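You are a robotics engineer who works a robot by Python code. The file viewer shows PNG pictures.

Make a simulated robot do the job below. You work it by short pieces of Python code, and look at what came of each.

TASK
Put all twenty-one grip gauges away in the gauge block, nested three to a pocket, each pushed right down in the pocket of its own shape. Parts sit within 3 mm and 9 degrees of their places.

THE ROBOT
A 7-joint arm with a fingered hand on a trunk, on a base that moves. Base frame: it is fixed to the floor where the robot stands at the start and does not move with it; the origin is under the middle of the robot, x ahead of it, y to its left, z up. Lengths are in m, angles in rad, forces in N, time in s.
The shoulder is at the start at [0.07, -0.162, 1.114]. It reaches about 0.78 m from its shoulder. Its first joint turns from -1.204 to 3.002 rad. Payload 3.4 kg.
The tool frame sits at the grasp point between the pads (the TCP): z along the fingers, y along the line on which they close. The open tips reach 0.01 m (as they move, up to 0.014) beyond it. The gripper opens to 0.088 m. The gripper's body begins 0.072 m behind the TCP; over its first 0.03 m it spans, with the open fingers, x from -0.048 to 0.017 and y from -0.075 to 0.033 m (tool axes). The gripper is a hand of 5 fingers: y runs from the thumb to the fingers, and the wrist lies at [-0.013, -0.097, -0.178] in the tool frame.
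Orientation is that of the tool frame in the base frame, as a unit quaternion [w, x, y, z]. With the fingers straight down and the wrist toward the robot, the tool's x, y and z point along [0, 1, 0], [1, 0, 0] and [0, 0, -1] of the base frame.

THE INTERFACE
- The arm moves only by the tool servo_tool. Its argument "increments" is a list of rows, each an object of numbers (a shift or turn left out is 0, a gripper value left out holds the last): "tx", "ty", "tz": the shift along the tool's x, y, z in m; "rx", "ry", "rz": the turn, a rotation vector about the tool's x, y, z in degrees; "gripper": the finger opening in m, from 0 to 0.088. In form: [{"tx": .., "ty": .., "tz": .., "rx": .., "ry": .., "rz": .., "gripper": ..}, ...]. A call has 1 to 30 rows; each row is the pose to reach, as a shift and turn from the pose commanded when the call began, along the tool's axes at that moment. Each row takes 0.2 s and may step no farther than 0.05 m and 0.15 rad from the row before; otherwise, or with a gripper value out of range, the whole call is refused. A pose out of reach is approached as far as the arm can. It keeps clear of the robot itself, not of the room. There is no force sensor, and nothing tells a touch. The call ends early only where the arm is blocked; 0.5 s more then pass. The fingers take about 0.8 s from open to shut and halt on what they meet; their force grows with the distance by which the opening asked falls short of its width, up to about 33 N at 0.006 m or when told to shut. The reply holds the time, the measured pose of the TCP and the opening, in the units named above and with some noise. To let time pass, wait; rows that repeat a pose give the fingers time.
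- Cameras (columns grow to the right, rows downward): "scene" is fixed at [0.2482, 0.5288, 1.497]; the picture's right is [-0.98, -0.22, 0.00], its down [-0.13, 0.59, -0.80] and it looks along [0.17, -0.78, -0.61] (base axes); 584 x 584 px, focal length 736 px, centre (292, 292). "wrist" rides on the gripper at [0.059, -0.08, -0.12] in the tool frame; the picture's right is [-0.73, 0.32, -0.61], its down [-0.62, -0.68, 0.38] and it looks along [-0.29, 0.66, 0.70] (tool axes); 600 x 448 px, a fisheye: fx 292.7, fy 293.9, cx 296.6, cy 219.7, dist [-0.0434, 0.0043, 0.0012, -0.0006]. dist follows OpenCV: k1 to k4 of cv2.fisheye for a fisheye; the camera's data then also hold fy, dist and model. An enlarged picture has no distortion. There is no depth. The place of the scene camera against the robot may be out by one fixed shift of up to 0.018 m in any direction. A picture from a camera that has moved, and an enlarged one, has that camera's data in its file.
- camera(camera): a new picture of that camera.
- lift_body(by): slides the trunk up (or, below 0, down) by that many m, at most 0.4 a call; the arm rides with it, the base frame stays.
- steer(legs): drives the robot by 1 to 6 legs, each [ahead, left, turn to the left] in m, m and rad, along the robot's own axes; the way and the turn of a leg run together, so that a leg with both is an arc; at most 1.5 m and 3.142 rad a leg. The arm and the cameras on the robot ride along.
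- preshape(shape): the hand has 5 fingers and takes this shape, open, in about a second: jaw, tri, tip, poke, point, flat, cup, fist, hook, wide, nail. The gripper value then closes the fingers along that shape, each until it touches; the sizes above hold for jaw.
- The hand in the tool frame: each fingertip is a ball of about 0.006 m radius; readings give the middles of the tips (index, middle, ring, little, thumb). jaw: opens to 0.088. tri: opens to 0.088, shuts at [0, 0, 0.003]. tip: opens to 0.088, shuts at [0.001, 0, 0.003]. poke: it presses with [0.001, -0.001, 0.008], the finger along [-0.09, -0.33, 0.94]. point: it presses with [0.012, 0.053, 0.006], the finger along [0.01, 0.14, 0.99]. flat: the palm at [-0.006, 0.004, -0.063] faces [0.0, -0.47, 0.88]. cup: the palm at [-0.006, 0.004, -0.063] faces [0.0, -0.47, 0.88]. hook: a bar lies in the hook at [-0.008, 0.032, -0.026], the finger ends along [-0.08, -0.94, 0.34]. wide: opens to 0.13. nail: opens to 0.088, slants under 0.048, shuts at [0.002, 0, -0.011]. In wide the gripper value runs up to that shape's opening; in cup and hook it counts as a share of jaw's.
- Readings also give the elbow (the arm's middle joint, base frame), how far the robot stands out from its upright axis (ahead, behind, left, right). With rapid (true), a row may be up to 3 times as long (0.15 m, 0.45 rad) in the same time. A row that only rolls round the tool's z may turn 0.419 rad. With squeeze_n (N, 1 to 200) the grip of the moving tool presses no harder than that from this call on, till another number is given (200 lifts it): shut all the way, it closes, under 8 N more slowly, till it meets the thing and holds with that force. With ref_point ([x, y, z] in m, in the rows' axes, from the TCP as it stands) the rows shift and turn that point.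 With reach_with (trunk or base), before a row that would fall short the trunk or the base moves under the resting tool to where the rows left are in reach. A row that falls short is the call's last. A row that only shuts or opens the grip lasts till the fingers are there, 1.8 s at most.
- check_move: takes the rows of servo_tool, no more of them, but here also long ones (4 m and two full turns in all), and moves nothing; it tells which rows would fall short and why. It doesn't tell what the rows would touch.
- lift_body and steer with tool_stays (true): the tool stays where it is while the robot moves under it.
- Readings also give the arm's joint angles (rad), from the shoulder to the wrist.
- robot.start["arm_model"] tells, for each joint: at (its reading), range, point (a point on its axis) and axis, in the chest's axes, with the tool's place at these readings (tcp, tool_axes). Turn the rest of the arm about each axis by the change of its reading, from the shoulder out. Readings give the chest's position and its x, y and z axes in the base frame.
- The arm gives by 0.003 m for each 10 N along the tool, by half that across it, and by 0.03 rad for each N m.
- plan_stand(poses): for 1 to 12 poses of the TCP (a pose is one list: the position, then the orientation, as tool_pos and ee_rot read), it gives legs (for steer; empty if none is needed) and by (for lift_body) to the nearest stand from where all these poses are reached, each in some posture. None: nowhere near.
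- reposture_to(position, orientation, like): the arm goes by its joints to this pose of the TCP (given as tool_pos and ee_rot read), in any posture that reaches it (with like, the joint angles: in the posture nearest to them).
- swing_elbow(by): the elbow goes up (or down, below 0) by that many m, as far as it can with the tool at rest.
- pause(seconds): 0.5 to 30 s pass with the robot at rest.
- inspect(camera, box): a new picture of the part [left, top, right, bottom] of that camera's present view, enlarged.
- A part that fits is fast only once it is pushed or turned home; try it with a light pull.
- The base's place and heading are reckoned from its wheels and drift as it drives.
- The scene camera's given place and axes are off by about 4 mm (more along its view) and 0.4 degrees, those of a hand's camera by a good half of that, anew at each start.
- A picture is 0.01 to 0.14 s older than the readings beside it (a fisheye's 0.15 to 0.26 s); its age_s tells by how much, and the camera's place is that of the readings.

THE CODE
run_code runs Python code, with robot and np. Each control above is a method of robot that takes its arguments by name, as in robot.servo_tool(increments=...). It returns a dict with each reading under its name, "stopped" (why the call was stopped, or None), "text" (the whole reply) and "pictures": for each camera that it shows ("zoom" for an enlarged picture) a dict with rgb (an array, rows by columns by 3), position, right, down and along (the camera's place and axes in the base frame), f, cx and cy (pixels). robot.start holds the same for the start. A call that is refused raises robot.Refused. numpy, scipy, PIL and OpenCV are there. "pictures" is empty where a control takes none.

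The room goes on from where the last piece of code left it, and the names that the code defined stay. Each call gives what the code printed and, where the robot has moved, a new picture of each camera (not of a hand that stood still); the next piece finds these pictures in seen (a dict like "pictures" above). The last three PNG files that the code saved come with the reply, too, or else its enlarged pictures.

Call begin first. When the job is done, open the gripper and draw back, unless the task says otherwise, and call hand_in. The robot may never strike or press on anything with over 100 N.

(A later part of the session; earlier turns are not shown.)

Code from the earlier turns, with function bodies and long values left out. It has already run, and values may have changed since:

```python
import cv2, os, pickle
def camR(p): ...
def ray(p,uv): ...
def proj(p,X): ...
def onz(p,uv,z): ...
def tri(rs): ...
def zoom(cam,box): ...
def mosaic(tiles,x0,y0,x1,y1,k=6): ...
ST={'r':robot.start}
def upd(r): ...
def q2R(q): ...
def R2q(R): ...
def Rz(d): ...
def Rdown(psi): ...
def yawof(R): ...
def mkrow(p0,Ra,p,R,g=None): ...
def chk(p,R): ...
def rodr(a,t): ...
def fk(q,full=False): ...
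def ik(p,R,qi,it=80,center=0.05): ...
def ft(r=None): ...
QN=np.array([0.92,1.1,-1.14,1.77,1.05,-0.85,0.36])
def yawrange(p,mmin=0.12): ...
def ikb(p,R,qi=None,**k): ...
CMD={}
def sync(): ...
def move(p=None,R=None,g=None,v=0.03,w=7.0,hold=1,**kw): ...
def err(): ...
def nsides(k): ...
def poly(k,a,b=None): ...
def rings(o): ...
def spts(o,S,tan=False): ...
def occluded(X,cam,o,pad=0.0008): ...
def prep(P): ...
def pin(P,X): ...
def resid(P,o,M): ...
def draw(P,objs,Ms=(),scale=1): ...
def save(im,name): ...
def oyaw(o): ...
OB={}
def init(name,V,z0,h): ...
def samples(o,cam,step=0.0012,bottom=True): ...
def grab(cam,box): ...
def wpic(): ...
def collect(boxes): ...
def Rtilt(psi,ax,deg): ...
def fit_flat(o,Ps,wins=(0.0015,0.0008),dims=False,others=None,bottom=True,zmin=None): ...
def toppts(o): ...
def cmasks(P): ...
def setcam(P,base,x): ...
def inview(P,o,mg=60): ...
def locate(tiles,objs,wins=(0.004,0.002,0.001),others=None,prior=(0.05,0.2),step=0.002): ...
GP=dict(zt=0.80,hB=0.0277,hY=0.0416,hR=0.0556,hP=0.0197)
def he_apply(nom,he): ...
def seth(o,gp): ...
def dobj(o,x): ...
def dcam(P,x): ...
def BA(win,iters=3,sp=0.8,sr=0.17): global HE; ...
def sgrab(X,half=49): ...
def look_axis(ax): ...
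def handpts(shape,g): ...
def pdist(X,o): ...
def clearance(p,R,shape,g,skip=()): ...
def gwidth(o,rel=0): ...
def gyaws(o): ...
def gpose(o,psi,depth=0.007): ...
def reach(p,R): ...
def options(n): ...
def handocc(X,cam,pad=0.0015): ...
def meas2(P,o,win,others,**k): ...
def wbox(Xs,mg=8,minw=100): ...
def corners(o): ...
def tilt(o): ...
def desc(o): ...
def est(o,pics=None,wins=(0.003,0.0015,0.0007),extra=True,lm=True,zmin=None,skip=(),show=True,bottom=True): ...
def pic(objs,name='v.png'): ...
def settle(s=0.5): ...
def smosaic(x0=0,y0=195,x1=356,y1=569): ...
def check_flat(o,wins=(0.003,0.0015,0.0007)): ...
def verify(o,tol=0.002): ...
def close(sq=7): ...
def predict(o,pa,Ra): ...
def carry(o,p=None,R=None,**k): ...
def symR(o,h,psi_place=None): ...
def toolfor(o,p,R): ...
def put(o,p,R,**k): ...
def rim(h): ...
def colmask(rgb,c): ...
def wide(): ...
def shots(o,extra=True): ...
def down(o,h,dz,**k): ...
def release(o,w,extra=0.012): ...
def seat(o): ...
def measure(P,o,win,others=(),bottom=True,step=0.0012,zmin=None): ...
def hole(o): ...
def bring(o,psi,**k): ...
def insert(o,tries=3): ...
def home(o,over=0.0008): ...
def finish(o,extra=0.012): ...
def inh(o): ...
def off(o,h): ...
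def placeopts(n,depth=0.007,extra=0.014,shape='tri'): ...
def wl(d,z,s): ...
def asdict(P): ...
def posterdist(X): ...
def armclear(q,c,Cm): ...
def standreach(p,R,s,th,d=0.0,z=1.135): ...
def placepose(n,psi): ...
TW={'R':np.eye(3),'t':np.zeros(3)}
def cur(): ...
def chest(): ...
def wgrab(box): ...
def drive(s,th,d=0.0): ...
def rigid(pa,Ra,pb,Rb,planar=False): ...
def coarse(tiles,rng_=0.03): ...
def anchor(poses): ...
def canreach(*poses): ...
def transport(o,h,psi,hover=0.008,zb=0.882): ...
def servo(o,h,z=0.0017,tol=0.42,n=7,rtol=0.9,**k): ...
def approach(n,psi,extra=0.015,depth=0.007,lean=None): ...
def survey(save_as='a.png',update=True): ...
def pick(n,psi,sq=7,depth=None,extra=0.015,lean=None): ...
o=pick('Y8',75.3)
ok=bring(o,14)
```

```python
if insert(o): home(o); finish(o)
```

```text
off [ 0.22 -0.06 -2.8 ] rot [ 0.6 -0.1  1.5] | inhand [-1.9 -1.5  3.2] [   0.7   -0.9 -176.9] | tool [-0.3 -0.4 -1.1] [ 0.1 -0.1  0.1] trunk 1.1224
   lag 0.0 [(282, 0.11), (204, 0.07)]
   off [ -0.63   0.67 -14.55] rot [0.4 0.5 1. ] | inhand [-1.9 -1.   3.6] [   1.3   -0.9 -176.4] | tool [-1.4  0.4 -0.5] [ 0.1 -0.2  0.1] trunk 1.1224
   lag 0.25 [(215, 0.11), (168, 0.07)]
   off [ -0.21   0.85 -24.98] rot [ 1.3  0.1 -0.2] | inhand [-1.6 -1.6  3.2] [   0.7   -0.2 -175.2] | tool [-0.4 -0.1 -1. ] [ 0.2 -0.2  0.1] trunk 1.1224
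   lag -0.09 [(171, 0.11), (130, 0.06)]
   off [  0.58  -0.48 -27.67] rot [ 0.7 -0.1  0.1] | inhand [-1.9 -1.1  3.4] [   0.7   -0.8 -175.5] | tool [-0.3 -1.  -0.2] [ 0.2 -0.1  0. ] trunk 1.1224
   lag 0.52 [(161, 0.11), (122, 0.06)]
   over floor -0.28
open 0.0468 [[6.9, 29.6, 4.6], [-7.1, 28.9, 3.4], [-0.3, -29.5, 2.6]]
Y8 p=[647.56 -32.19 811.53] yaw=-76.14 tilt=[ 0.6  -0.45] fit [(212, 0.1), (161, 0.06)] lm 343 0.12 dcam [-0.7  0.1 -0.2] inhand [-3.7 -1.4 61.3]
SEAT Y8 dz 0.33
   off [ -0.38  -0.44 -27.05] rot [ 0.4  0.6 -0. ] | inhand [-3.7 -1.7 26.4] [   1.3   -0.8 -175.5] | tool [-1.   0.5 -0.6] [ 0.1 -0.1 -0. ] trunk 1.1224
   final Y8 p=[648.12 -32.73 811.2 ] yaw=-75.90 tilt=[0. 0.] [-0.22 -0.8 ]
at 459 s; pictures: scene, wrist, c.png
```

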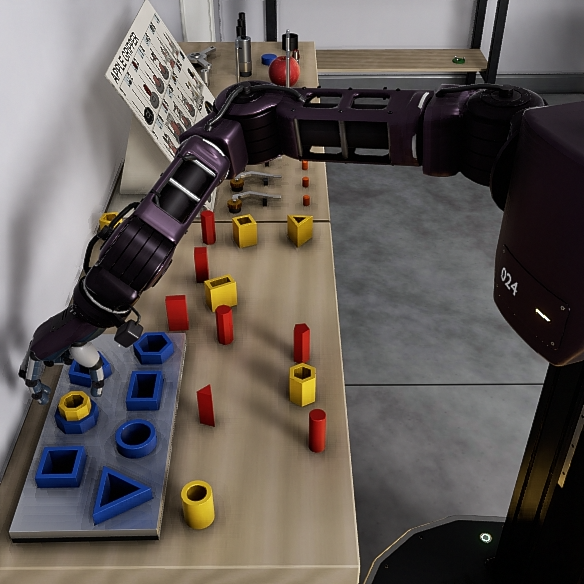

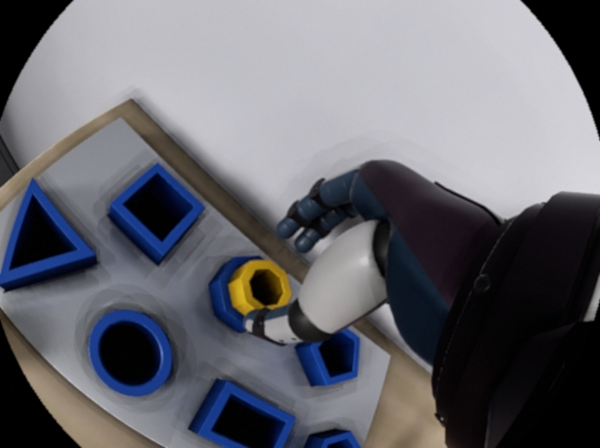

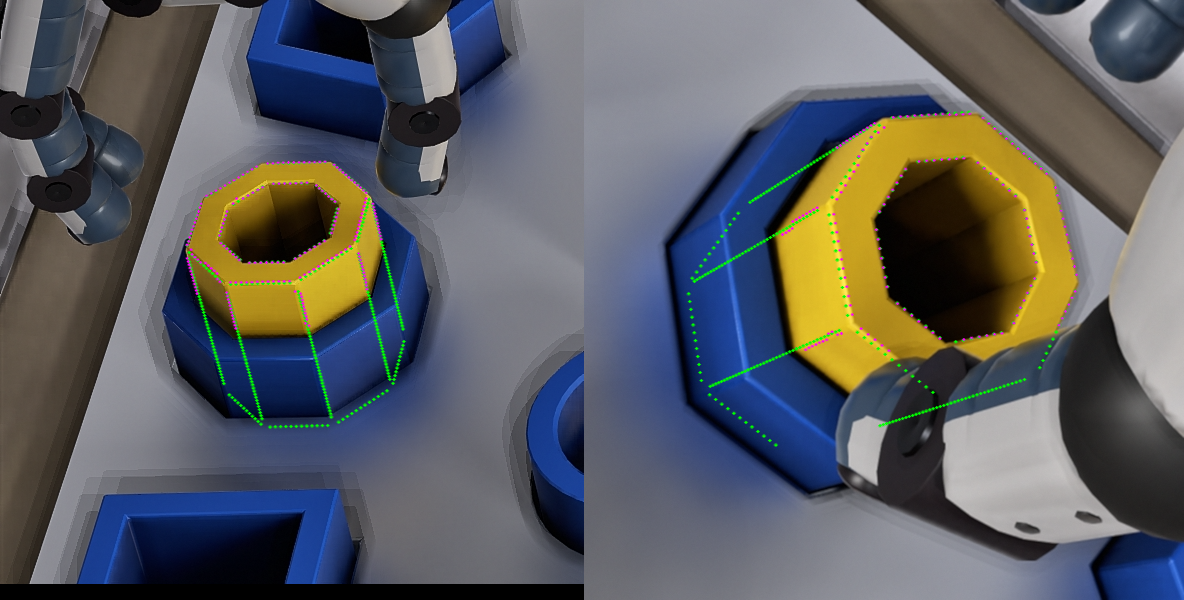

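```python
_finish=finish
def finish(o,extra=0.012):
    _finish(o,extra)
    for c in {'B':'','Y':'B','R':'BY'}[o['c']]:
        q=OB[c+o['k']]; r=check_flat(q,wins=(0.0012,0.0006))
        if r and r[1]>50 and r[3]<0.14: q.update(r[0])
def do(n,pp,pl,**k):
    global o
    o=pick(n,pp,**k); ok=bring(o,pl); print(ok)
    if insert(o): home(o); finish(o)
    else: raise RuntimeError('not inserted')
do('YC',80,55)
```

```text
clear (np.float64(33.3), 'B3') reach 0.47 arm 0.196
err (array([-1.3,  0.1, -0.7]), array([ 0.08, -0.35,  0.07])) arm 0.199
verify YC 171 268 0.04 [0.2 0.1] 0.0
grip 0.0242 [[8.4, 15.8, 4.8], [-7.3, 19.2, 3.1], [0.3, -22.0, 4.1]]
YC p=[465.24  52.34 813.6 ] yaw=0.02 tilt=[-0.49  1.03] fit [(144, 0.03), (158, 0.04)] lm 0 None dcam [-0.4  0.2 -0.3] inhand [-1.7 -2.6 36.5]
0.024 [[8.4, 15.8, 4.8], [-7.3, 17.7, 2.6], [0.7, -21.5, 2.6]] (array([-1.1835, -1.4829,  2.3849]), array([  1.0521,  -0.5155, 169.895 ]))
place yaw 55.0 reach 0.4
YC p=[561.29 -10.68 846.87] yaw=-24.99 tilt=[-0.25 -0.69] fit [(192, 0.06), (152, 0.05)] lm 403 0.19 dcam [-0.5 -0.1  0.8] inhand [-2.6  0.4 37.5]
   off [-1.16  0.45  8.29] rot [ 0.7 -0.3 -0. ] | inhand [-1.7 -2.1  2.1] [ -0.   -0.4 170. ] | tool [-2.2 -0.1 -1.3] [-0.3  0.1  0. ] trunk 1.1231
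   off [ 1.21 -0.03  2.94] rot [-0.4  0.2  0. ] | inhand [-1.5 -1.8  2.3] [  0.8  -0.3 170.1] | tool [-0.9 -0.2 -0.6] [-0.  -0.2  0.1] trunk 1.1231
   off [0.51 0.6  2.47] rot [-0.1 -0.  -0. ] | inhand [-1.9 -1.8  2.5] [  0.3  -0.3 170. ] | tool [-1.1  0.4  0.1] [-0.1 -0.2  0. ] trunk 1.1231
   off [0.76 0.01 1.75] rot [ 0. -0.  0.] | inhand [-1.7 -2.   2.1] [  0.2  -0.3 170.1] | tool [-0.3  0.2 -0.5] [-0.  -0.2  0.1] trunk 1.1231
   off [-0.54  0.47  2.01] rot [ 0.3 -0.1 -0. ] | inhand [-1.5 -1.8  2.6] [  0.   -0.3 170.1] | tool [-1.   0.3  0.3] [ 0.  -0.1  0.1] trunk 1.1231
   off [-0.28 -0.31  1.55] rot [-0.1  0.1  0. ] | inhand [-1.8 -1.5  2.8] [  0.5  -0.2 170. ] | tool [-1.4 -0.1  0.2] [-0.1 -0.3 -0. ] trunk 1.1231
   off [-0.26 -0.15  1.94] rot [-0.4  0.2  0. ] | inhand [-1.9 -1.6  2.6] [  0.8  -0.2 170. ] | tool [-1.5  0.2  0.3] [-0.1 -0.3 -0. ] trunk 1.1231
True
   off [ 0.44  0.54 -3.58] rot [-0.3  0.4  0. ] | inhand [-1.8 -1.9  2.2] [  0.7  -0.2 170.2] | tool [-0.5  0.9 -0.9] [-0.  -0.1  0.1] trunk 1.1231
   lag -0.78 [(145, 0.1), (120, 0.07)]
   off [  0.09   0.86 -15.72] rot [0.2 1.1 0. ] | inhand [-2.1 -1.6  2.5] [  0.8   0.6 170.1] | tool [-0.7  0.9 -0.8] [ 0.  -0.1  0.1] trunk 1.1231
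   lag -0.14 [(125, 0.15), (99, 0.11)]
   off [  0.05   0.3  -24.95] rot [0.1 1.6 0. ] | inhand [-1.8 -2.1  1.9] [  1.2   1.  170.1] | tool [-0.   0.7 -1.4] [-0.  -0.2  0.1] trunk 1.1208
   lag -0.06 [(115, 0.12), (91, 0.11)]
   off [ -0.53   0.97 -26.34] rot [-0.3  0.9  0. ] | inhand [-1.9 -1.9  2.6] [  1.1   0.2 170.1] | tool [-1.2  1.5  1.1] [ 0.  -0.1  0.1] trunk 1.1208
   lag 1.85 [(116, 0.12), (88, 0.12)]
   over floor 1.05
open 0.045 [[6.9, 28.1, 3.7], [-7.5, 28.1, 3.0], [0.1, -28.4, 3.2]]
YC p=[563.15 -10.66 811.12] yaw=-25.03 tilt=[-0.29  0.13] fit [(158, 0.1), (127, 0.09)] lm 339 0.19 dcam [-0.5  1.  -0.6] inhand [-3.  -3.1 60.6]
SEAT YC dz -0.08
   off [  0.7    0.47 -27.47] rot [-0.1 -0.3  0. ] | inhand [-2.2 -1.7 26.1] [  0.3  -0.7 170. ] | tool [-1.1  0.7 -0.5] [ 0.  -0.2 -0. ] trunk 1.1208
   final YC p=[562.98 -10.54 811.2 ] yaw=-25.03 tilt=[0. 0.] [-0.18  1.12]
at 501 s; pictures: scene, wrist, a.png, c.png
```

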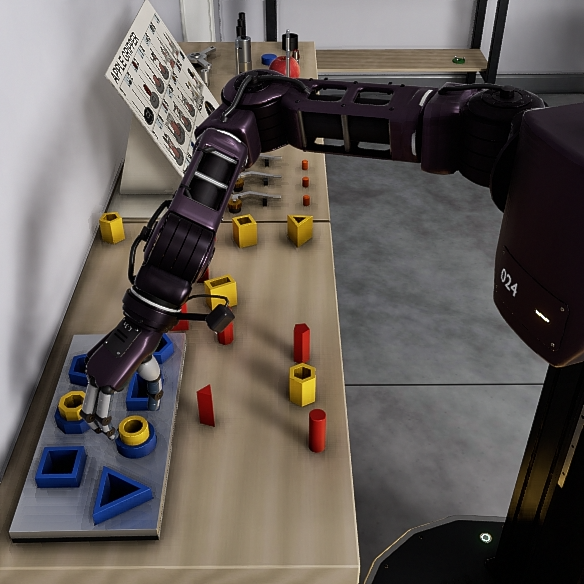

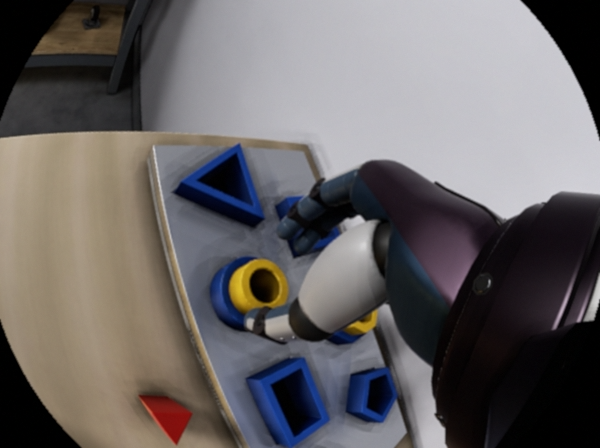

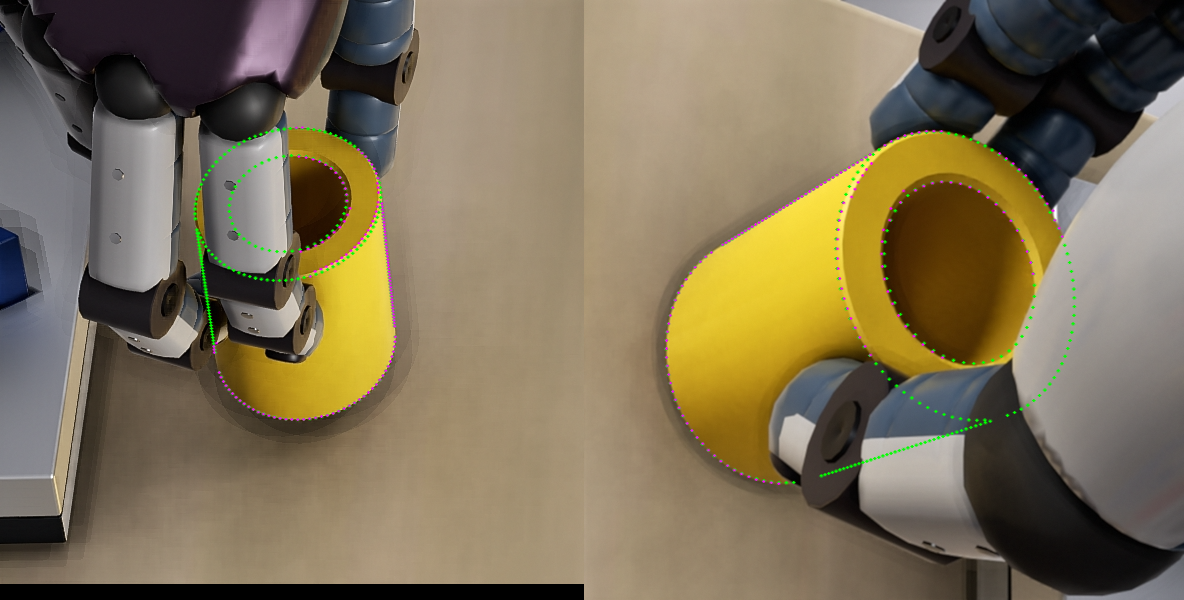

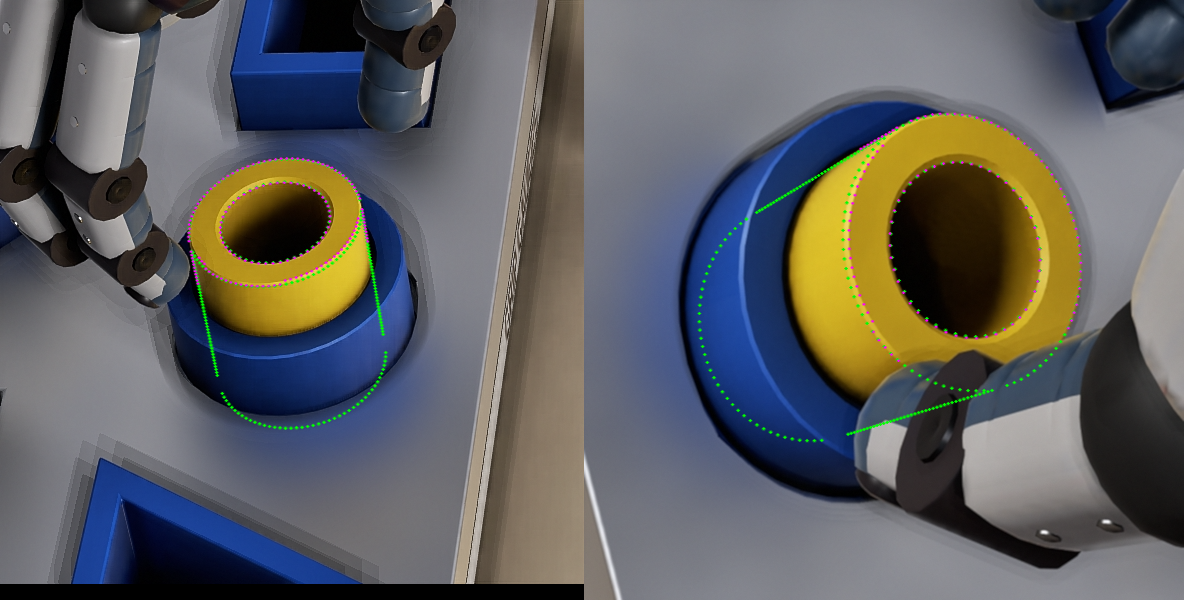

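```python
placeopts('YR')
do('YR',39.5,104)
```

```text
YR place: [14 w25 ((28.7), 'B5') r0.14] [104 w41 ((14.8), 'YC') r0.38] 
clear (np.float64(21.6), 'RR') reach 0.38 arm 0.195
err (array([-0.4, -0.7,  0.9]), array([ 0.05, -0.15, -0.06])) arm 0.203
verify YR 344 354 0.07 [ 0.1 -0.1] 0.2
grip 0.0355 [[6.7, 21.9, 2.7], [-7.0, 22.0, 2.5], [-0.2, -27.8, 3.1]]
YR p=[ 549.52 -316.32  814.26] yaw=-50.66 tilt=[ 0.43 -0.93] fit [(303, 0.05), (271, 0.06)] lm 227 0.07 dcam [ 0.1  1.  -0.4] inhand [-1.4 -3.1 37.1]
0.0348 [[8.0, 22.2, 2.6], [-7.0, 22.0, 2.5], [0.7, -27.8, 3.9]] (array([-0.8288, -3.4102,  3.1286]), array([  -0.0837,    1.1849, -179.7635]))
place yaw 103.9 reach 0.31
YR p=[582.76 -89.95 845.25] yaw=13.88 tilt=[-0.54  1.34] fit [(184, 0.06), (271, 0.04)] lm 469 0.15 dcam [-0.7 -0.1  0.4] inhand [-1.1 -2.2 38. ]
   off [ 0.27 -0.98  6.66] rot [-1.3 -0.5  0.2] | inhand [-1.2 -3.2  3.7] [   0.9    0.7 -179.9] | tool [-0.9  0.4 -0.7] [-0.3 -0.   0.2] trunk 1.1228
   off [0.29 0.44 2.37] rot [-0.1 -0.1 -0.3] | inhand [-1.2 -3.2  3.6] [   0.9    0.8 -179.9] | tool [-0.7  1.  -0.9] [-0.4 -0.1 -0.1] trunk 1.1228
   off [0.3  0.41 2.37] rot [-0.1 -0.1 -0.3] | inhand [-1.2 -3.2  3.6] [   0.9    0.7 -179.9] | tool [-0.5  1.2 -0.5] [-0.4 -0.1 -0.1] trunk 1.1228
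   off [0.31 0.41 2.36] rot [-0.1 -0.1 -0.3] | inhand [-1.2 -3.2  3.6] [   0.9    0.7 -179.9] | tool [-0.3  1.4 -0.1] [-0.4 -0.1 -0.1] trunk 1.1228
   off [ 0.3  -0.68  1.73] rot [ 0.2 -0.  -1.5] | inhand [-0.6 -3.5  3.5] [   0.4    0.7 -178.7] | tool [ 0.4  0.7 -0.5] [-0.5 -0.1 -0.1] trunk 1.1228
   off [0.81 0.05 1.31] rot [ 0.1 -0.1  1.5] | inhand [-1.3 -3.2  3.6] [  0.8   0.6 179.5] | tool [ 0.4  0.7 -0.8] [-0.4 -0.  -0.2] trunk 1.1228
   off [0.41 0.12 1.67] rot [ 0.6 -0.8  0. ] | inhand [-1.5 -3.6  3.2] [   0.5   -0.2 -179.9] | tool [-0.1  0.9 -0.9] [-0.3 -0.   0.2] trunk 1.1228
   off [-1.13 -0.32  1.08] rot [ 0.4  0.6 -1. ] | inhand [-1.  -3.4  3.6] [   0.4    0.7 -178.9] | tool [-0.4  0.2 -1.2] [ 0.1 -0.1  0.1] trunk 1.1228
   off [ 0.08 -0.21  1.4 ] rot [-0.3  0.7 -0.1] | inhand [-1.3 -3.3  4. ] [   0.6    0.8 -179.3] | tool [-0.2  0.4 -0.9] [-0.4 -0.1 -0.2] trunk 1.1228
False
   off [ 0.15 -0.26 -1.38] rot [0.1 0.9 0.4] | inhand [-1.8 -2.7  4.5] [  0.2   0.9 180. ] | tool [-0.3 -0.7  1.1] [-0.3 -0.1 -0.3] trunk 1.1228
   lag 1.42 [(119, 0.11), (210, 0.1)]
   not in; lifting
   off [ 0.22 -0.22  2.9 ] rot [-0.7  0.8  0.4] | inhand [-1.5 -3.1  3.9] [   1.     1.1 -179.8] | tool [-0.   0.3  0.3] [-0.3 -0.1 -0.2] trunk 1.1228
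   off [ 0.52 -0.59 -2.37] rot [-0.2  0.8  0.3] | inhand [-1.6 -2.9  4.1] [   0.4    1.  -179.9] | tool [ 0.2 -0.5  0.9] [-0.4 -0.1 -0.3] trunk 1.1228
   lag 0.43 [(114, 0.07), (213, 0.07)]
   off [ -0.34   0.86 -14.9 ] rot [0.1 1.8 0.8] | inhand [-1.4 -3.4  4.2] [ -0.    1.8 179.8] | tool [-0.   1.3  0.5] [-0.4 -0.1 -0.1] trunk 1.1228
   lag -0.52 [(72, 0.13), (190, 0.11)]
   off [ -1.58   1.   -25.72] rot [0.5 3.4 0.9] | inhand [-1.2 -3.4  3.9] [ -0.9   3.3 179.7] | tool [-0.2  1.3 -0.7] [-0.4 -0.1 -0.2] trunk 1.1228
   lag -0.83 [(52, 0.06), (168, 0.13)]
   off [ -1.41   0.36 -27.58] rot [0.2 3.2 0.9] | inhand [-1.3 -3.4  3.6] [ -0.5   3.2 179.7] | tool [-0.2  0.8 -0.3] [-0.4 -0.2 -0.2] trunk 1.1228
   lag 0.6 [(45, 0.05), (162, 0.1)]
   over floor -0.2
open 0.054 [[6.8, 31.6, 2.7], [-6.7, 33.3, 2.7], [0.6, -34.2, 2.4]]
YR p=[581.92 -89.12 811.24] yaw=14.07 tilt=[2.   0.14] fit [(77, 0.08), (199, 0.12)] lm 320 0.17 dcam [-0.3 -0.6  0.2] inhand [-1.2 -0.4 61.9]
SEAT YR dz 0.04
   off [ -0.57  -0.15 -27.35] rot [-0.1  2.   0.4] | inhand [-1.1 -3.5 27.5] [   0.2    2.  -179.9] | tool [ 0.1  0.4 -0.2] [-0.3 -0.  -0.2] trunk 1.1258
   final YR p=[583.44 -89.38 811.2 ] yaw=13.39 tilt=[0. 0.] [ 1.28 -0.05]
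at 552 s; pictures: scene, wrist, a.png, b.png, c.png
```

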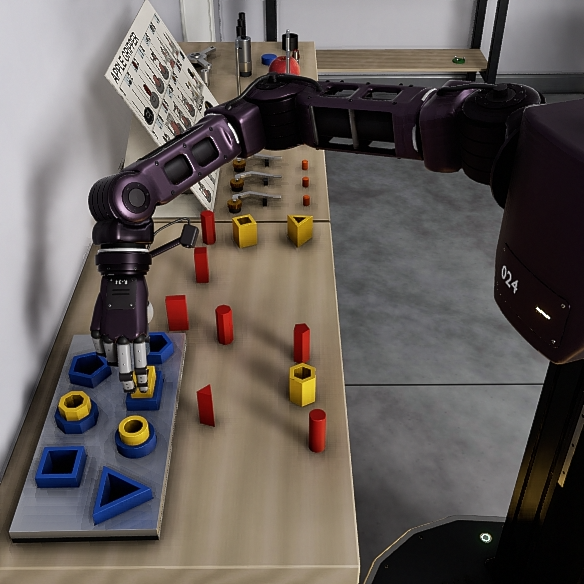

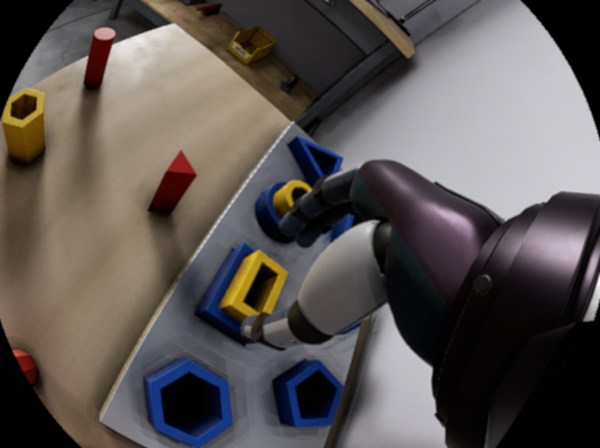

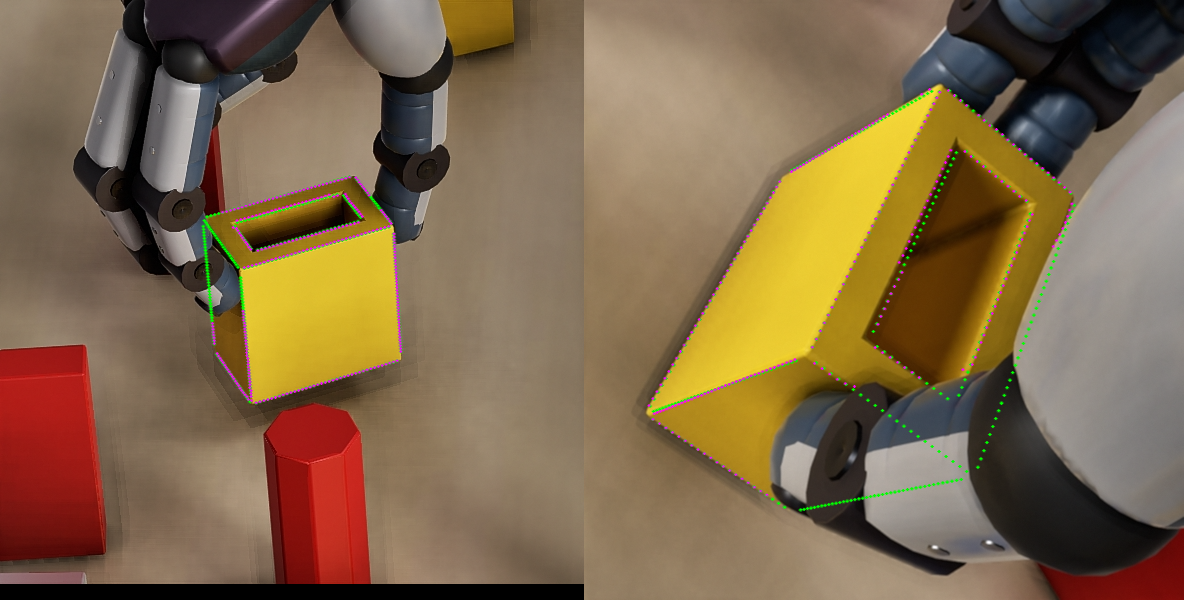

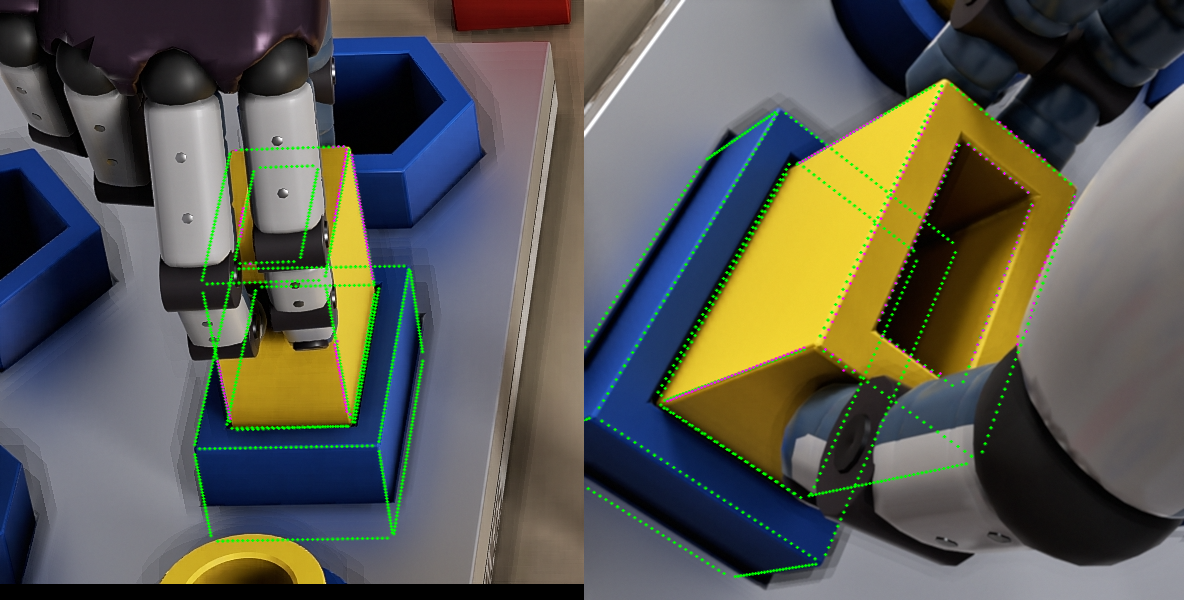

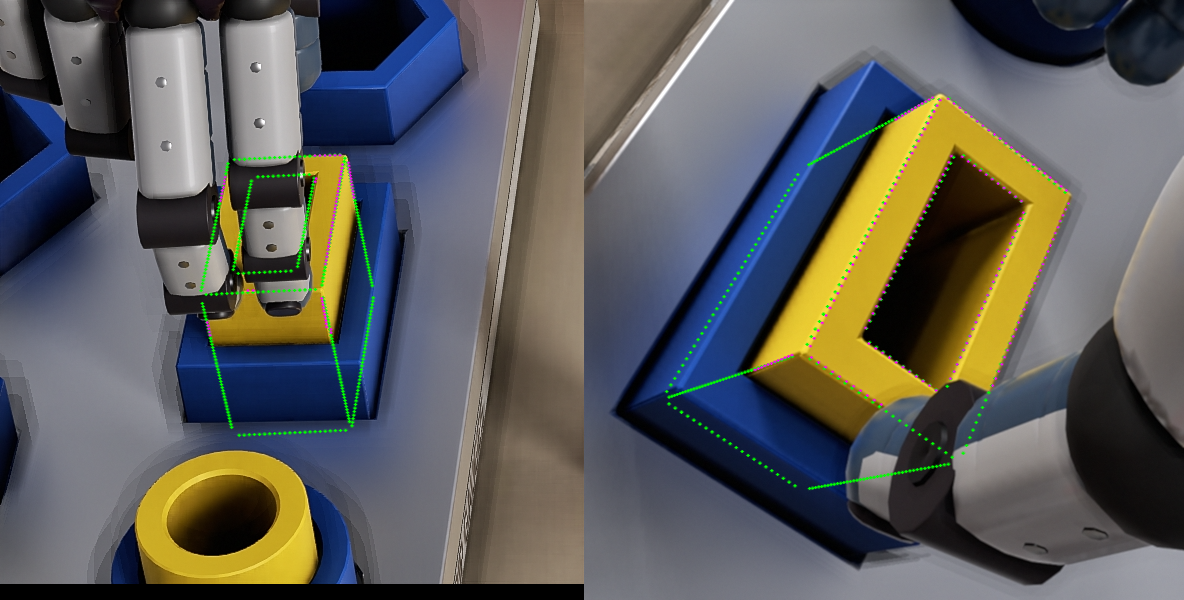

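```python
_clearance=clearance
def clearance(p,R,shape,g,skip=()):
    b=_clearance(p,R,shape,g,skip); Q=handpts(shape,g); d=round((posterdist(p+Q[:,:3]@R.T)-Q[:,3]).min()*1000,1)
    return (d,'poster') if d<b[0] else b
def insert(o,tries=3):
    h=hole(o)
    for t in range(tries):
        d=(o['p']-rim(h))*1000
        d,a,lag=down(o,h,d[2]/1000+0.003)
        if -1.6<d[2]<-0.7 and np.hypot(a[0],a[1])<2.0: d,a,lag=down(o,h,0.002)
        if d[2]<-1.6 and np.hypot(a[0],a[1])<3: return True
        print('   not in; lifting'); pic([o,h],'b.png')
        carry(o,CMD['p']+[0,0,0.003+max(lag,0)/1000],v=0.002); o['p'][2]-=max(lag,0)/1000; settle(1.0); est(o,extra=False,show=False); servo(o,h)
    return False
options('Y4'); options('Y3')
do('Y4',-54.6,14)
```

```text
Y4: [-55 w32 ((32.5), 'R6') r0.27] [35 w32 ((3.1), 'R6') r0.59] [125 w32 ((25.1), 'R6') r-1] 
Y3: [-24 w31 ((39.0), 'Y4') r0.26] [96 w31 ((38.4), 'Y4') r0.2] 
clear (np.float64(32.4), 'R6') reach 0.27 arm 0.136
err (array([-1.6,  2. ,  0.4]), array([ 0.1 , -0.33,  0.31])) arm 0.149
verify Y4 293 369 0.07 [0.  0.1] 0.5
grip 0.0279 [[7.4, 19.4, 2.4], [-6.7, 19.9, 3.1], [1.0, -22.3, 2.3]]
Y4 p=[ 561.34 -486.98  812.14] yaw=36.22 tilt=[-0.34 -1.5 ] fit [(277, 0.06), (254, 0.07)] lm 126 0.15 dcam [ 0.3 -0.  -0.2] inhand [-0.5 -2.4 41.1]
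0.0276 [[7.4, 19.4, 2.4], [-6.8, 18.7, 3.7], [-0.3, -21.7, 1.4]] (array([-1.3538, -1.3892,  4.5956]), array([ 1.176 ,  0.7496, -0.612 ]))
place yaw 13.2 reach 0.21
would fall short: row 1, 2 (row 1: joint 1, 2 at its end (1 is at the shoulder); short by 0.09 m and 0.192 rad; another posture of the arm reaches the last pose; with reach_with the robot looks for a place from which the rows are in reach)
Traceback (most recent call last):
  File "code53", line 17, in <module>
    do('Y4',-54.6,14)
    ~~^^^^^^^^^^^^^^^
  File "code51", line 10, in do
    o=pick(n,pp,**k); ok=bring(o,pl); print(ok)
                         ~~~~~^^^^^^
  File "code33", line 4, in bring
    h=hole(o); transport(o,h,psi); settle(0.5); est(o,wins=(0.004,0.002,0.001,0.0006));
               ~~~~~~~~~^^^^^^^^^
  File "code45", line 9, in transport
    if not canreach((p,R),(p-[0,0,zb-ZF],R)): raise RuntimeError('reach')
                                              ^^^^^^^^^^^^^^^^^^^^^^^^^^^
RuntimeError: reach
at 571 s; pictures: scene, wrist, a.png
```

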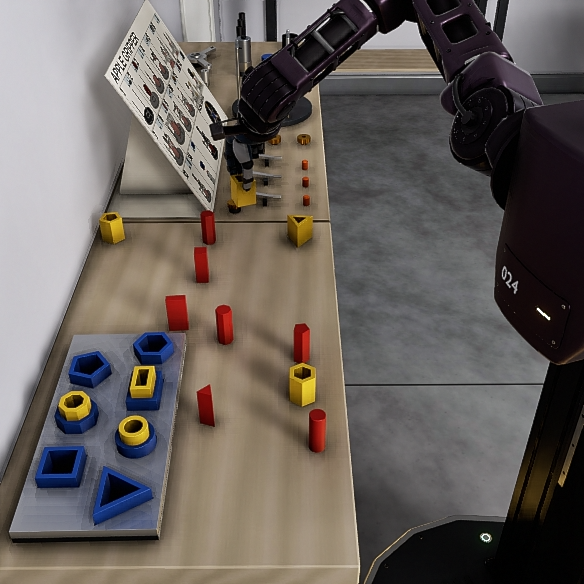

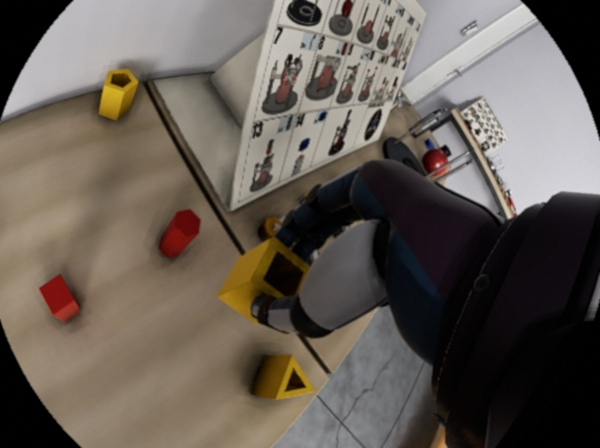

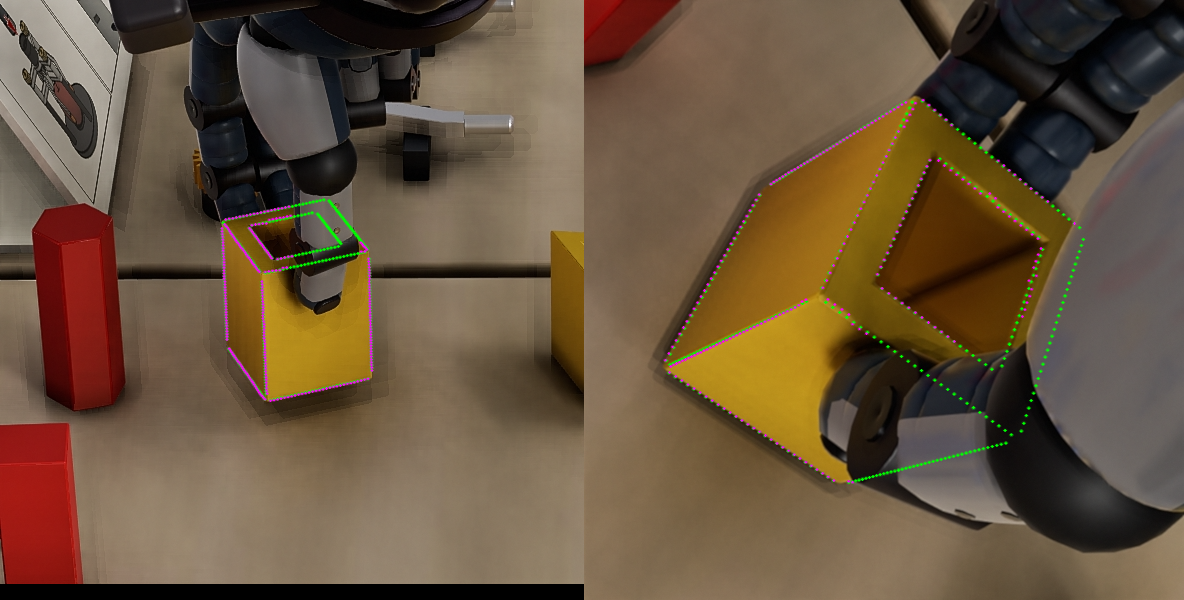

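```python
print(ST['r']['joint angles'],ST['r']['elbow'])
h=hole(o); Rt=symR(o,h,14); T=rim(h); pe,Re=toolfor(o,[T[0],T[1],0.882],Rt); z=CMD['p'][2]
for via in [([0.60,-0.42,z],10),([0.60,-0.42,z],35),([0.63,-0.3,z],30)]:
    print(via,canreach((via[0],Rdown(via[1])),(pe,Re),(pe-[0,0,0.07],Re)))
```

```text
[0.527, 1.981, -0.937, 2.119, 1.026, -1.274, 2.002] [0.3122, -0.555, 1.2178]
([0.6, -0.42, np.float64(0.9213449745569186)], 10) True
([0.6, -0.42, np.float64(0.9213449745569186)], 35) True
([0.63, -0.3, np.float64(0.9213449745569186)], 30) True
at 571 s; pictures: scene, wrist
```

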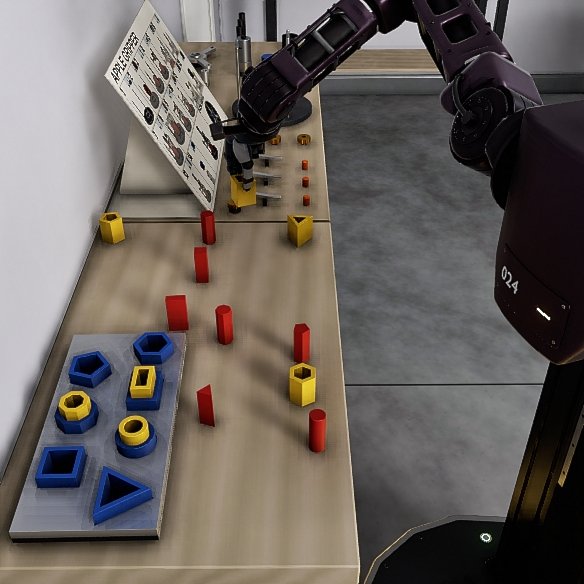

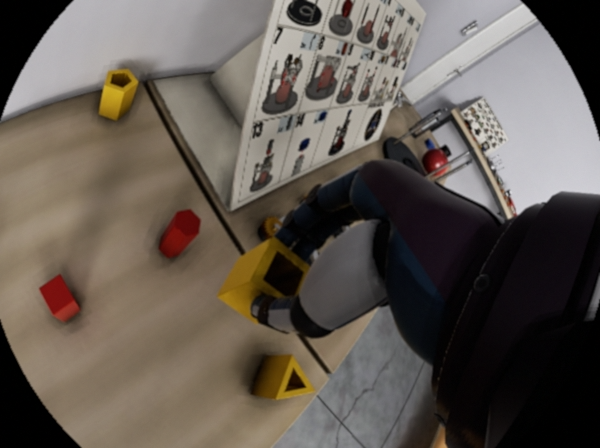

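```python
carry(o,[0.60,-0.42,CMD['p'][2]],Rdown(20)@Rdown(-54.6).T@CMD['R'],v=0.025,w=6); print(ST['r']['joint angles'])
ok=bring(o,14); print(ok,ST['r']['joint angles'])
if insert(o): home(o); finish(o)
```

```text
[-0.096, 2.285, -0.838, 1.958, 1.354, 0.065, 0.845]
place yaw 13.2 reach 0.21
would fall short: row 1, 2 (row 1: joint 1, 2 at its end (1 is at the shoulder); short by 0.072 m and 0.017 rad; another posture of the arm reaches the last pose; with reach_with the robot looks for a place from which the rows are in reach)
Traceback (most recent call last):
  File "code55", line 3, in <module>
    ok=bring(o,14); print(ok,ST['r']['joint angles'])
  File "code33", line 4, in bring
    h=hole(o); transport(o,h,psi); settle(0.5); est(o,wins=(0.004,0.002,0.001,0.0006));
               ~~~~~~~~~^^^^^^^^^
  File "code45", line 9, in transport
    if not canreach((p,R),(p-[0,0,zb-ZF],R)): raise RuntimeError('reach')
                                              ^^^^^^^^^^^^^^^^^^^^^^^^^^^
RuntimeError: reach
at 576 s; pictures: scene, wrist
```

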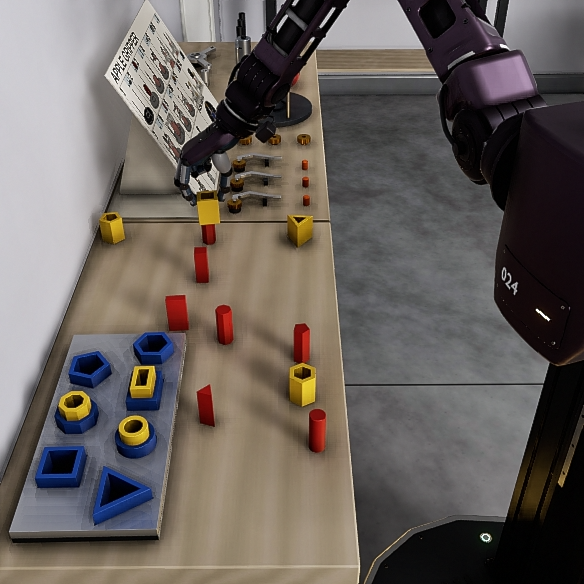

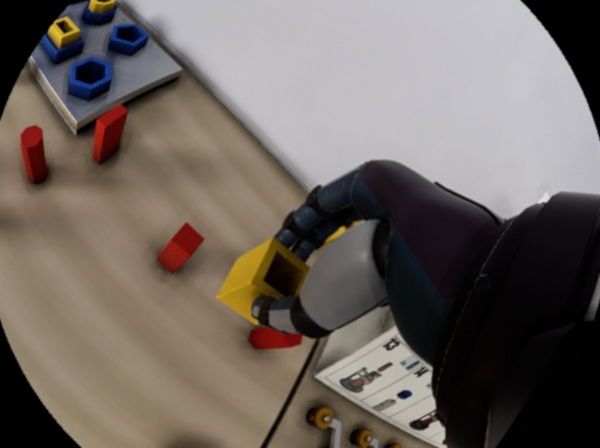

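```python
carry(o,CMD['p']+[0,0.02,0.02],v=0.015)
print(ST['r']['elbow'],ST['r']['chest position'])
r=upd(robot.swing_elbow(by=-0.18)); print(r['text']); print(err())
```

```text
[0.3471, -0.4626, 1.3233] [0.0444, -0.1904, 1.1217]
clock: 579.5
tool_pos: [0.6019, -0.3927, 0.9435]
ee_rot: [0.0, 0.57, 0.821, 0.0]
gripper_width: 0.0266
shape: tri
fingertips: [[0.0064, 0.0193, 0.0022], [-0.0058, 0.0197, 0.0044], [-0.0209, -0.004, -0.0552], [-0.0308, -0.004, -0.0589], [-0.0003, -0.0217, 0.0014]]
joint angles: [-0.079, 2.335, -0.784, 2.011, 1.258, 0.014, 0.993]
elbow: [0.3445, -0.4696, 1.3212]
out of reach, approached as far as the arm can: row 1
trunk travel left (down, up): [-0.61, 0.33]
robot x, y, heading: [0.0431, -0.1901, 0.557]
stands out: [0.412, 0.261, 0.261, 0.524]
chest position: [0.0444, -0.1913, 1.123]
chest axes: [[0.8464, 0.5325, 0.0], [-0.5325, 0.8464, 0.0024], [0.0013, -0.002, 1.0]]
(array([-1. ,  0.3,  2.5]), array([-0. ,  0. , -0.3]))
at 579 s; pictures: scene, wrist
```

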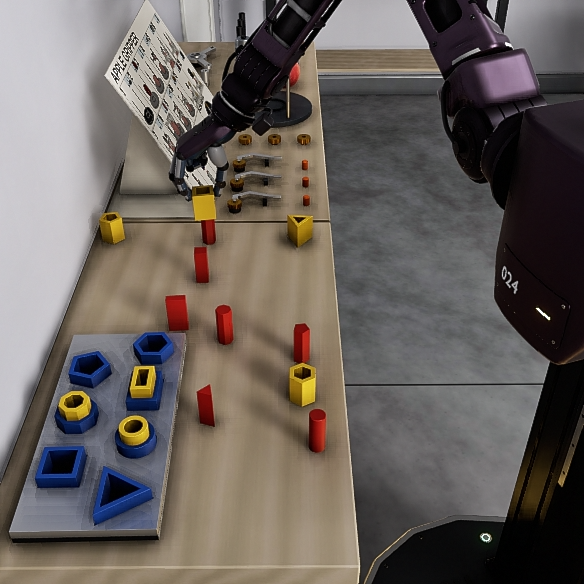

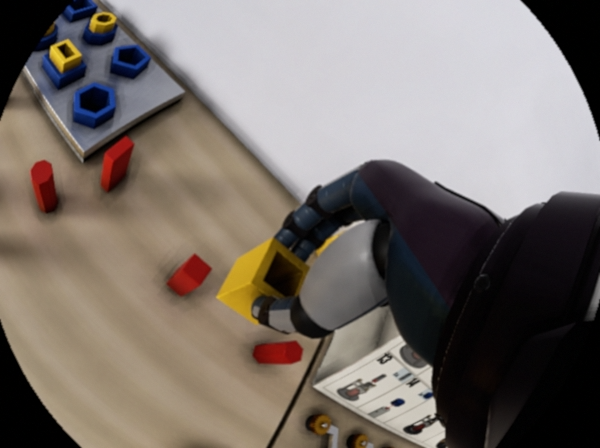

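```python
pv=np.array([0.58,-0.30,1.0]); Rv=Rz(20)@CMD['R']
print(canreach((pv,Rv)))
carry(o,pv,Rv,v=0.02); print(ST['r']['joint angles'],ST['r']['elbow'],err())
def simpath(q):
    qa=np.array(ST['r']['joint angles']); c,Cm=chest()
    for s in np.linspace(0,1,7):
        p,R,ps,ax=fk(qa+(q-qa)*s,True); print(Cm@p+c,(Cm@R)[:,2],'elbow',Cm@ps[3]+c,round(armclear(qa+(q-qa)*s,c,Cm),3))
q,e,m=ikb(pv,Rv,QN); print(q,e,m); simpath(q)
```

```text
True
[-0.147, 2.567, -0.588, 2.087, 0.642, 0.229, 1.59] [0.3362, -0.4102, 1.3681] (array([-0.7,  0.8,  3.2]), array([ 0.15,  0.05, -0.04]))
[ 0.6479  1.8277 -0.6174  2.0749  1.6199 -0.8813  0.2546] 1.6315327873599424e-16 0.4384076254351186
[ 0.5774 -0.2972  1.0024] [ 0.     -0.0013 -1.    ] elbow [ 0.333  -0.4124  1.368 ] 0.196
[ 0.6083 -0.3136  1.0188] [ 0.1643  0.025  -0.9861] elbow [ 0.32   -0.4549  1.3496] 0.19
[ 0.6256 -0.3319  1.0264] [ 0.2477  0.0124 -0.9688] elbow [ 0.3107 -0.4914  1.3237] 0.188
[ 0.6297 -0.3436  1.0236] [ 0.2522 -0.0088 -0.9677] elbow [ 0.3064 -0.5207  1.2922] 0.188
[ 0.6223 -0.3425  1.014 ] [ 0.1949 -0.0173 -0.9807] elbow [ 0.3078 -0.5418  1.2573] 0.189
[ 0.6053 -0.327   1.004 ] [ 0.1015 -0.0104 -0.9948] elbow [ 0.3153 -0.5542  1.2215] 0.191
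[ 0.58 -0.3   1.  ] [ 0.  0. -1.] elbow [ 0.3287 -0.5578  1.1874] 0.194
at 582 s; pictures: scene, wrist
```

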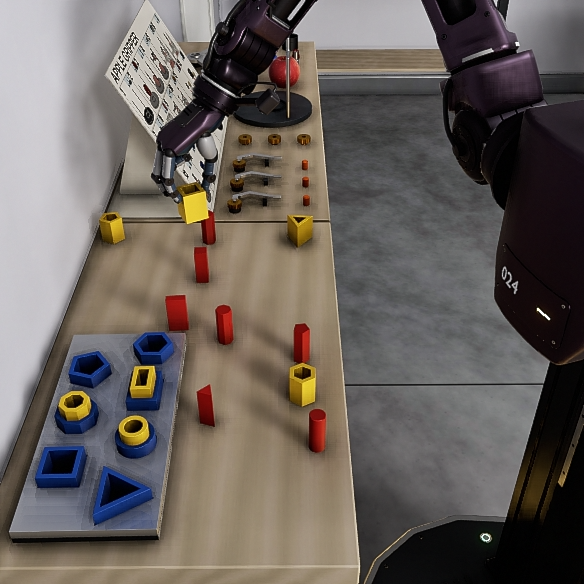

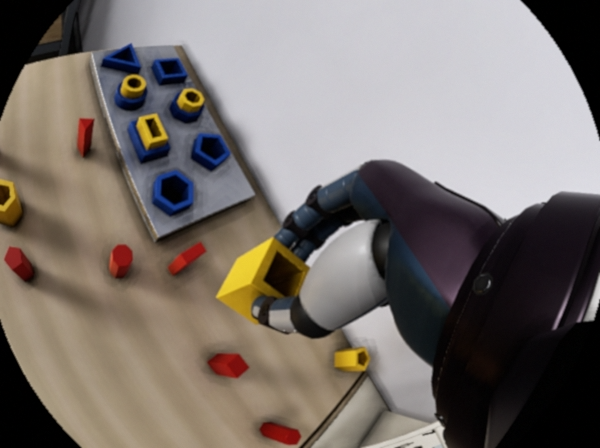

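```python
def repost(p,R,q,o=None):
    pa,Ra=CMD['p'].copy(),CMD['R'].copy()
    r=upd(robot.reposture_to(position=(TW['R'].T@(np.asarray(p)-TW['t'])).tolist(),orientation=R2q(TW['R'].T@R),like=[float(x) for x in q]))
    CMD['p'],CMD['R']=np.array(p,float),R
    if o is not None: predict(o,pa,Ra)
    settle(); print(ST['r']['joint angles'],ST['r']['elbow'],err())
pv=np.array([0.58,-0.17,0.99]); Rv=CMD['R'].copy()
q,e,m=ikb(pv,Rv,np.array([1.5,1.1,-1.5,1.9,1.2,-1.0,0.7]),center=0.005); print(q,e,m); simpath(q)
repost(pv,Rv,q,o)
```

```text
[ 1.6452  1.3298 -1.4886  2.1108  1.2677 -1.1783  0.6939] 3.0370804808712843e-16 0.23544552757098147
[ 0.5774 -0.2972  1.0024] [ 0.     -0.0013 -1.    ] elbow [ 0.333  -0.4124  1.368 ] 0.196
[ 0.607  -0.3516  1.0163] [ 0.1835  0.0889 -0.979 ] elbow [ 0.2988 -0.4917  1.3303] 0.207
[ 0.618  -0.3759  0.998 ] [ 0.2408  0.1472 -0.9593] elbow [ 0.2852 -0.5456  1.2681] 0.188
[ 0.6211 -0.355   0.9675] [ 0.1979  0.2022 -0.9591] elbow [ 0.2976 -0.5688  1.2001] 0.181
[ 0.6175 -0.2969  0.9501] [ 0.0995  0.2267 -0.9689] elbow [ 0.3329 -0.5622  1.1461] 0.183
[ 0.6034 -0.2264  0.9583] [ 0.0085  0.1677 -0.9858] elbow [ 0.3808 -0.5316  1.1213] 0.167
[ 0.58 -0.17  0.99] [ 0.  0. -1.] elbow [ 0.426  -0.487   1.1333] 0.165
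Traceback (most recent call last):
  File "code58", line 10, in <module>
    repost(pv,Rv,q,o)
    ~~~~~~^^^^^^^^^^^
  File "code58", line 4, in repost
    r=upd(robot.reposture_to(position=(TW['R'].T@(np.asarray(p)-TW['t'])).tolist(),orientation=R2q(TW['R'].T@R),like=[float(x) for x in q]))
          ~~~~~~~~~~~~~~~~~~^^^^^^^^^^^^^^^^^^^^^^^^^^^^^^^^^^^^^^^^^^^^^^^^^^^^^^^^^^^^^^^^^^^^^^^^^^^^^^^^^^^^^^^^^^^^^^^^^^^^^^^^^^^^^^^
Refused: it found no way there; nothing moved
at 582 s; pictures: scene, wrist
```

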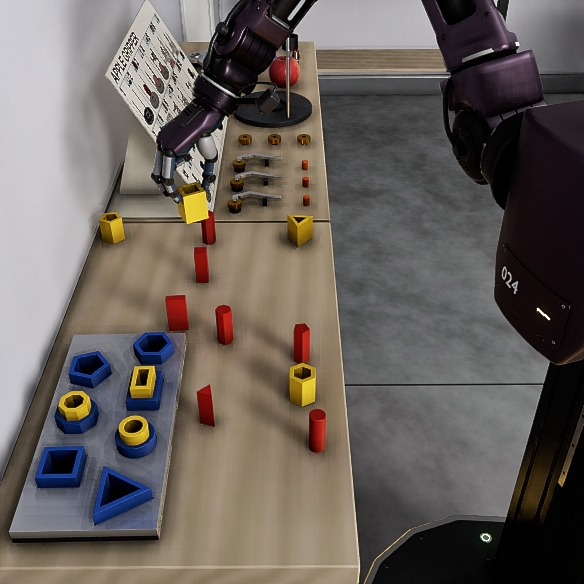

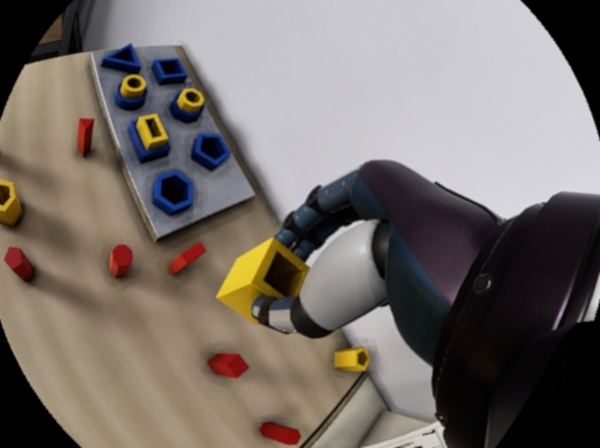

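```python
pv=CMD['p'].copy(); Rv=CMD['R'].copy()
q,e,m=ikb(pv,Rv,QN); print(q)
try: repost(pv,Rv,q,o)
except robot.Refused as ex:
    print('refused',ex)
    r=upd(robot.swing_elbow(by=-0.18)); print(r['text'])
```

```text
[ 0.6479  1.8277 -0.6174  2.0749  1.6199 -0.8813  0.2546]
refused it found no way there; nothing moved
clock: 583.3
tool_pos: [0.5792, -0.2932, 1.0005]
ee_rot: [0.001, 0.418, 0.909, -0.002]
gripper_width: 0.025
shape: tri
fingertips: [[0.0071, 0.0193, 0.0028], [-0.0078, 0.018, 0.0047], [-0.0209, -0.004, -0.0552], [-0.0308, -0.004, -0.0589], [0.0008, -0.0217, 0.0034]]
joint angles: [0.019, 2.354, -0.501, 2.093, -0.792, 0.246, 2.927]
elbow: [0.3288, -0.4717, 1.333]
out of reach, approached as far as the arm can: row 1
trunk travel left (down, up): [-0.61, 0.33]
robot x, y, heading: [0.0431, -0.1901, 0.557]
stands out: [0.45, 0.261, 0.261, 0.471]
chest position: [0.0444, -0.1915, 1.1232]
chest axes: [[0.8464, 0.5326, 0.0001], [-0.5326, 0.8464, 0.0026], [0.0013, -0.0023, 1.0]]
at 583 s; pictures: scene, wrist
```

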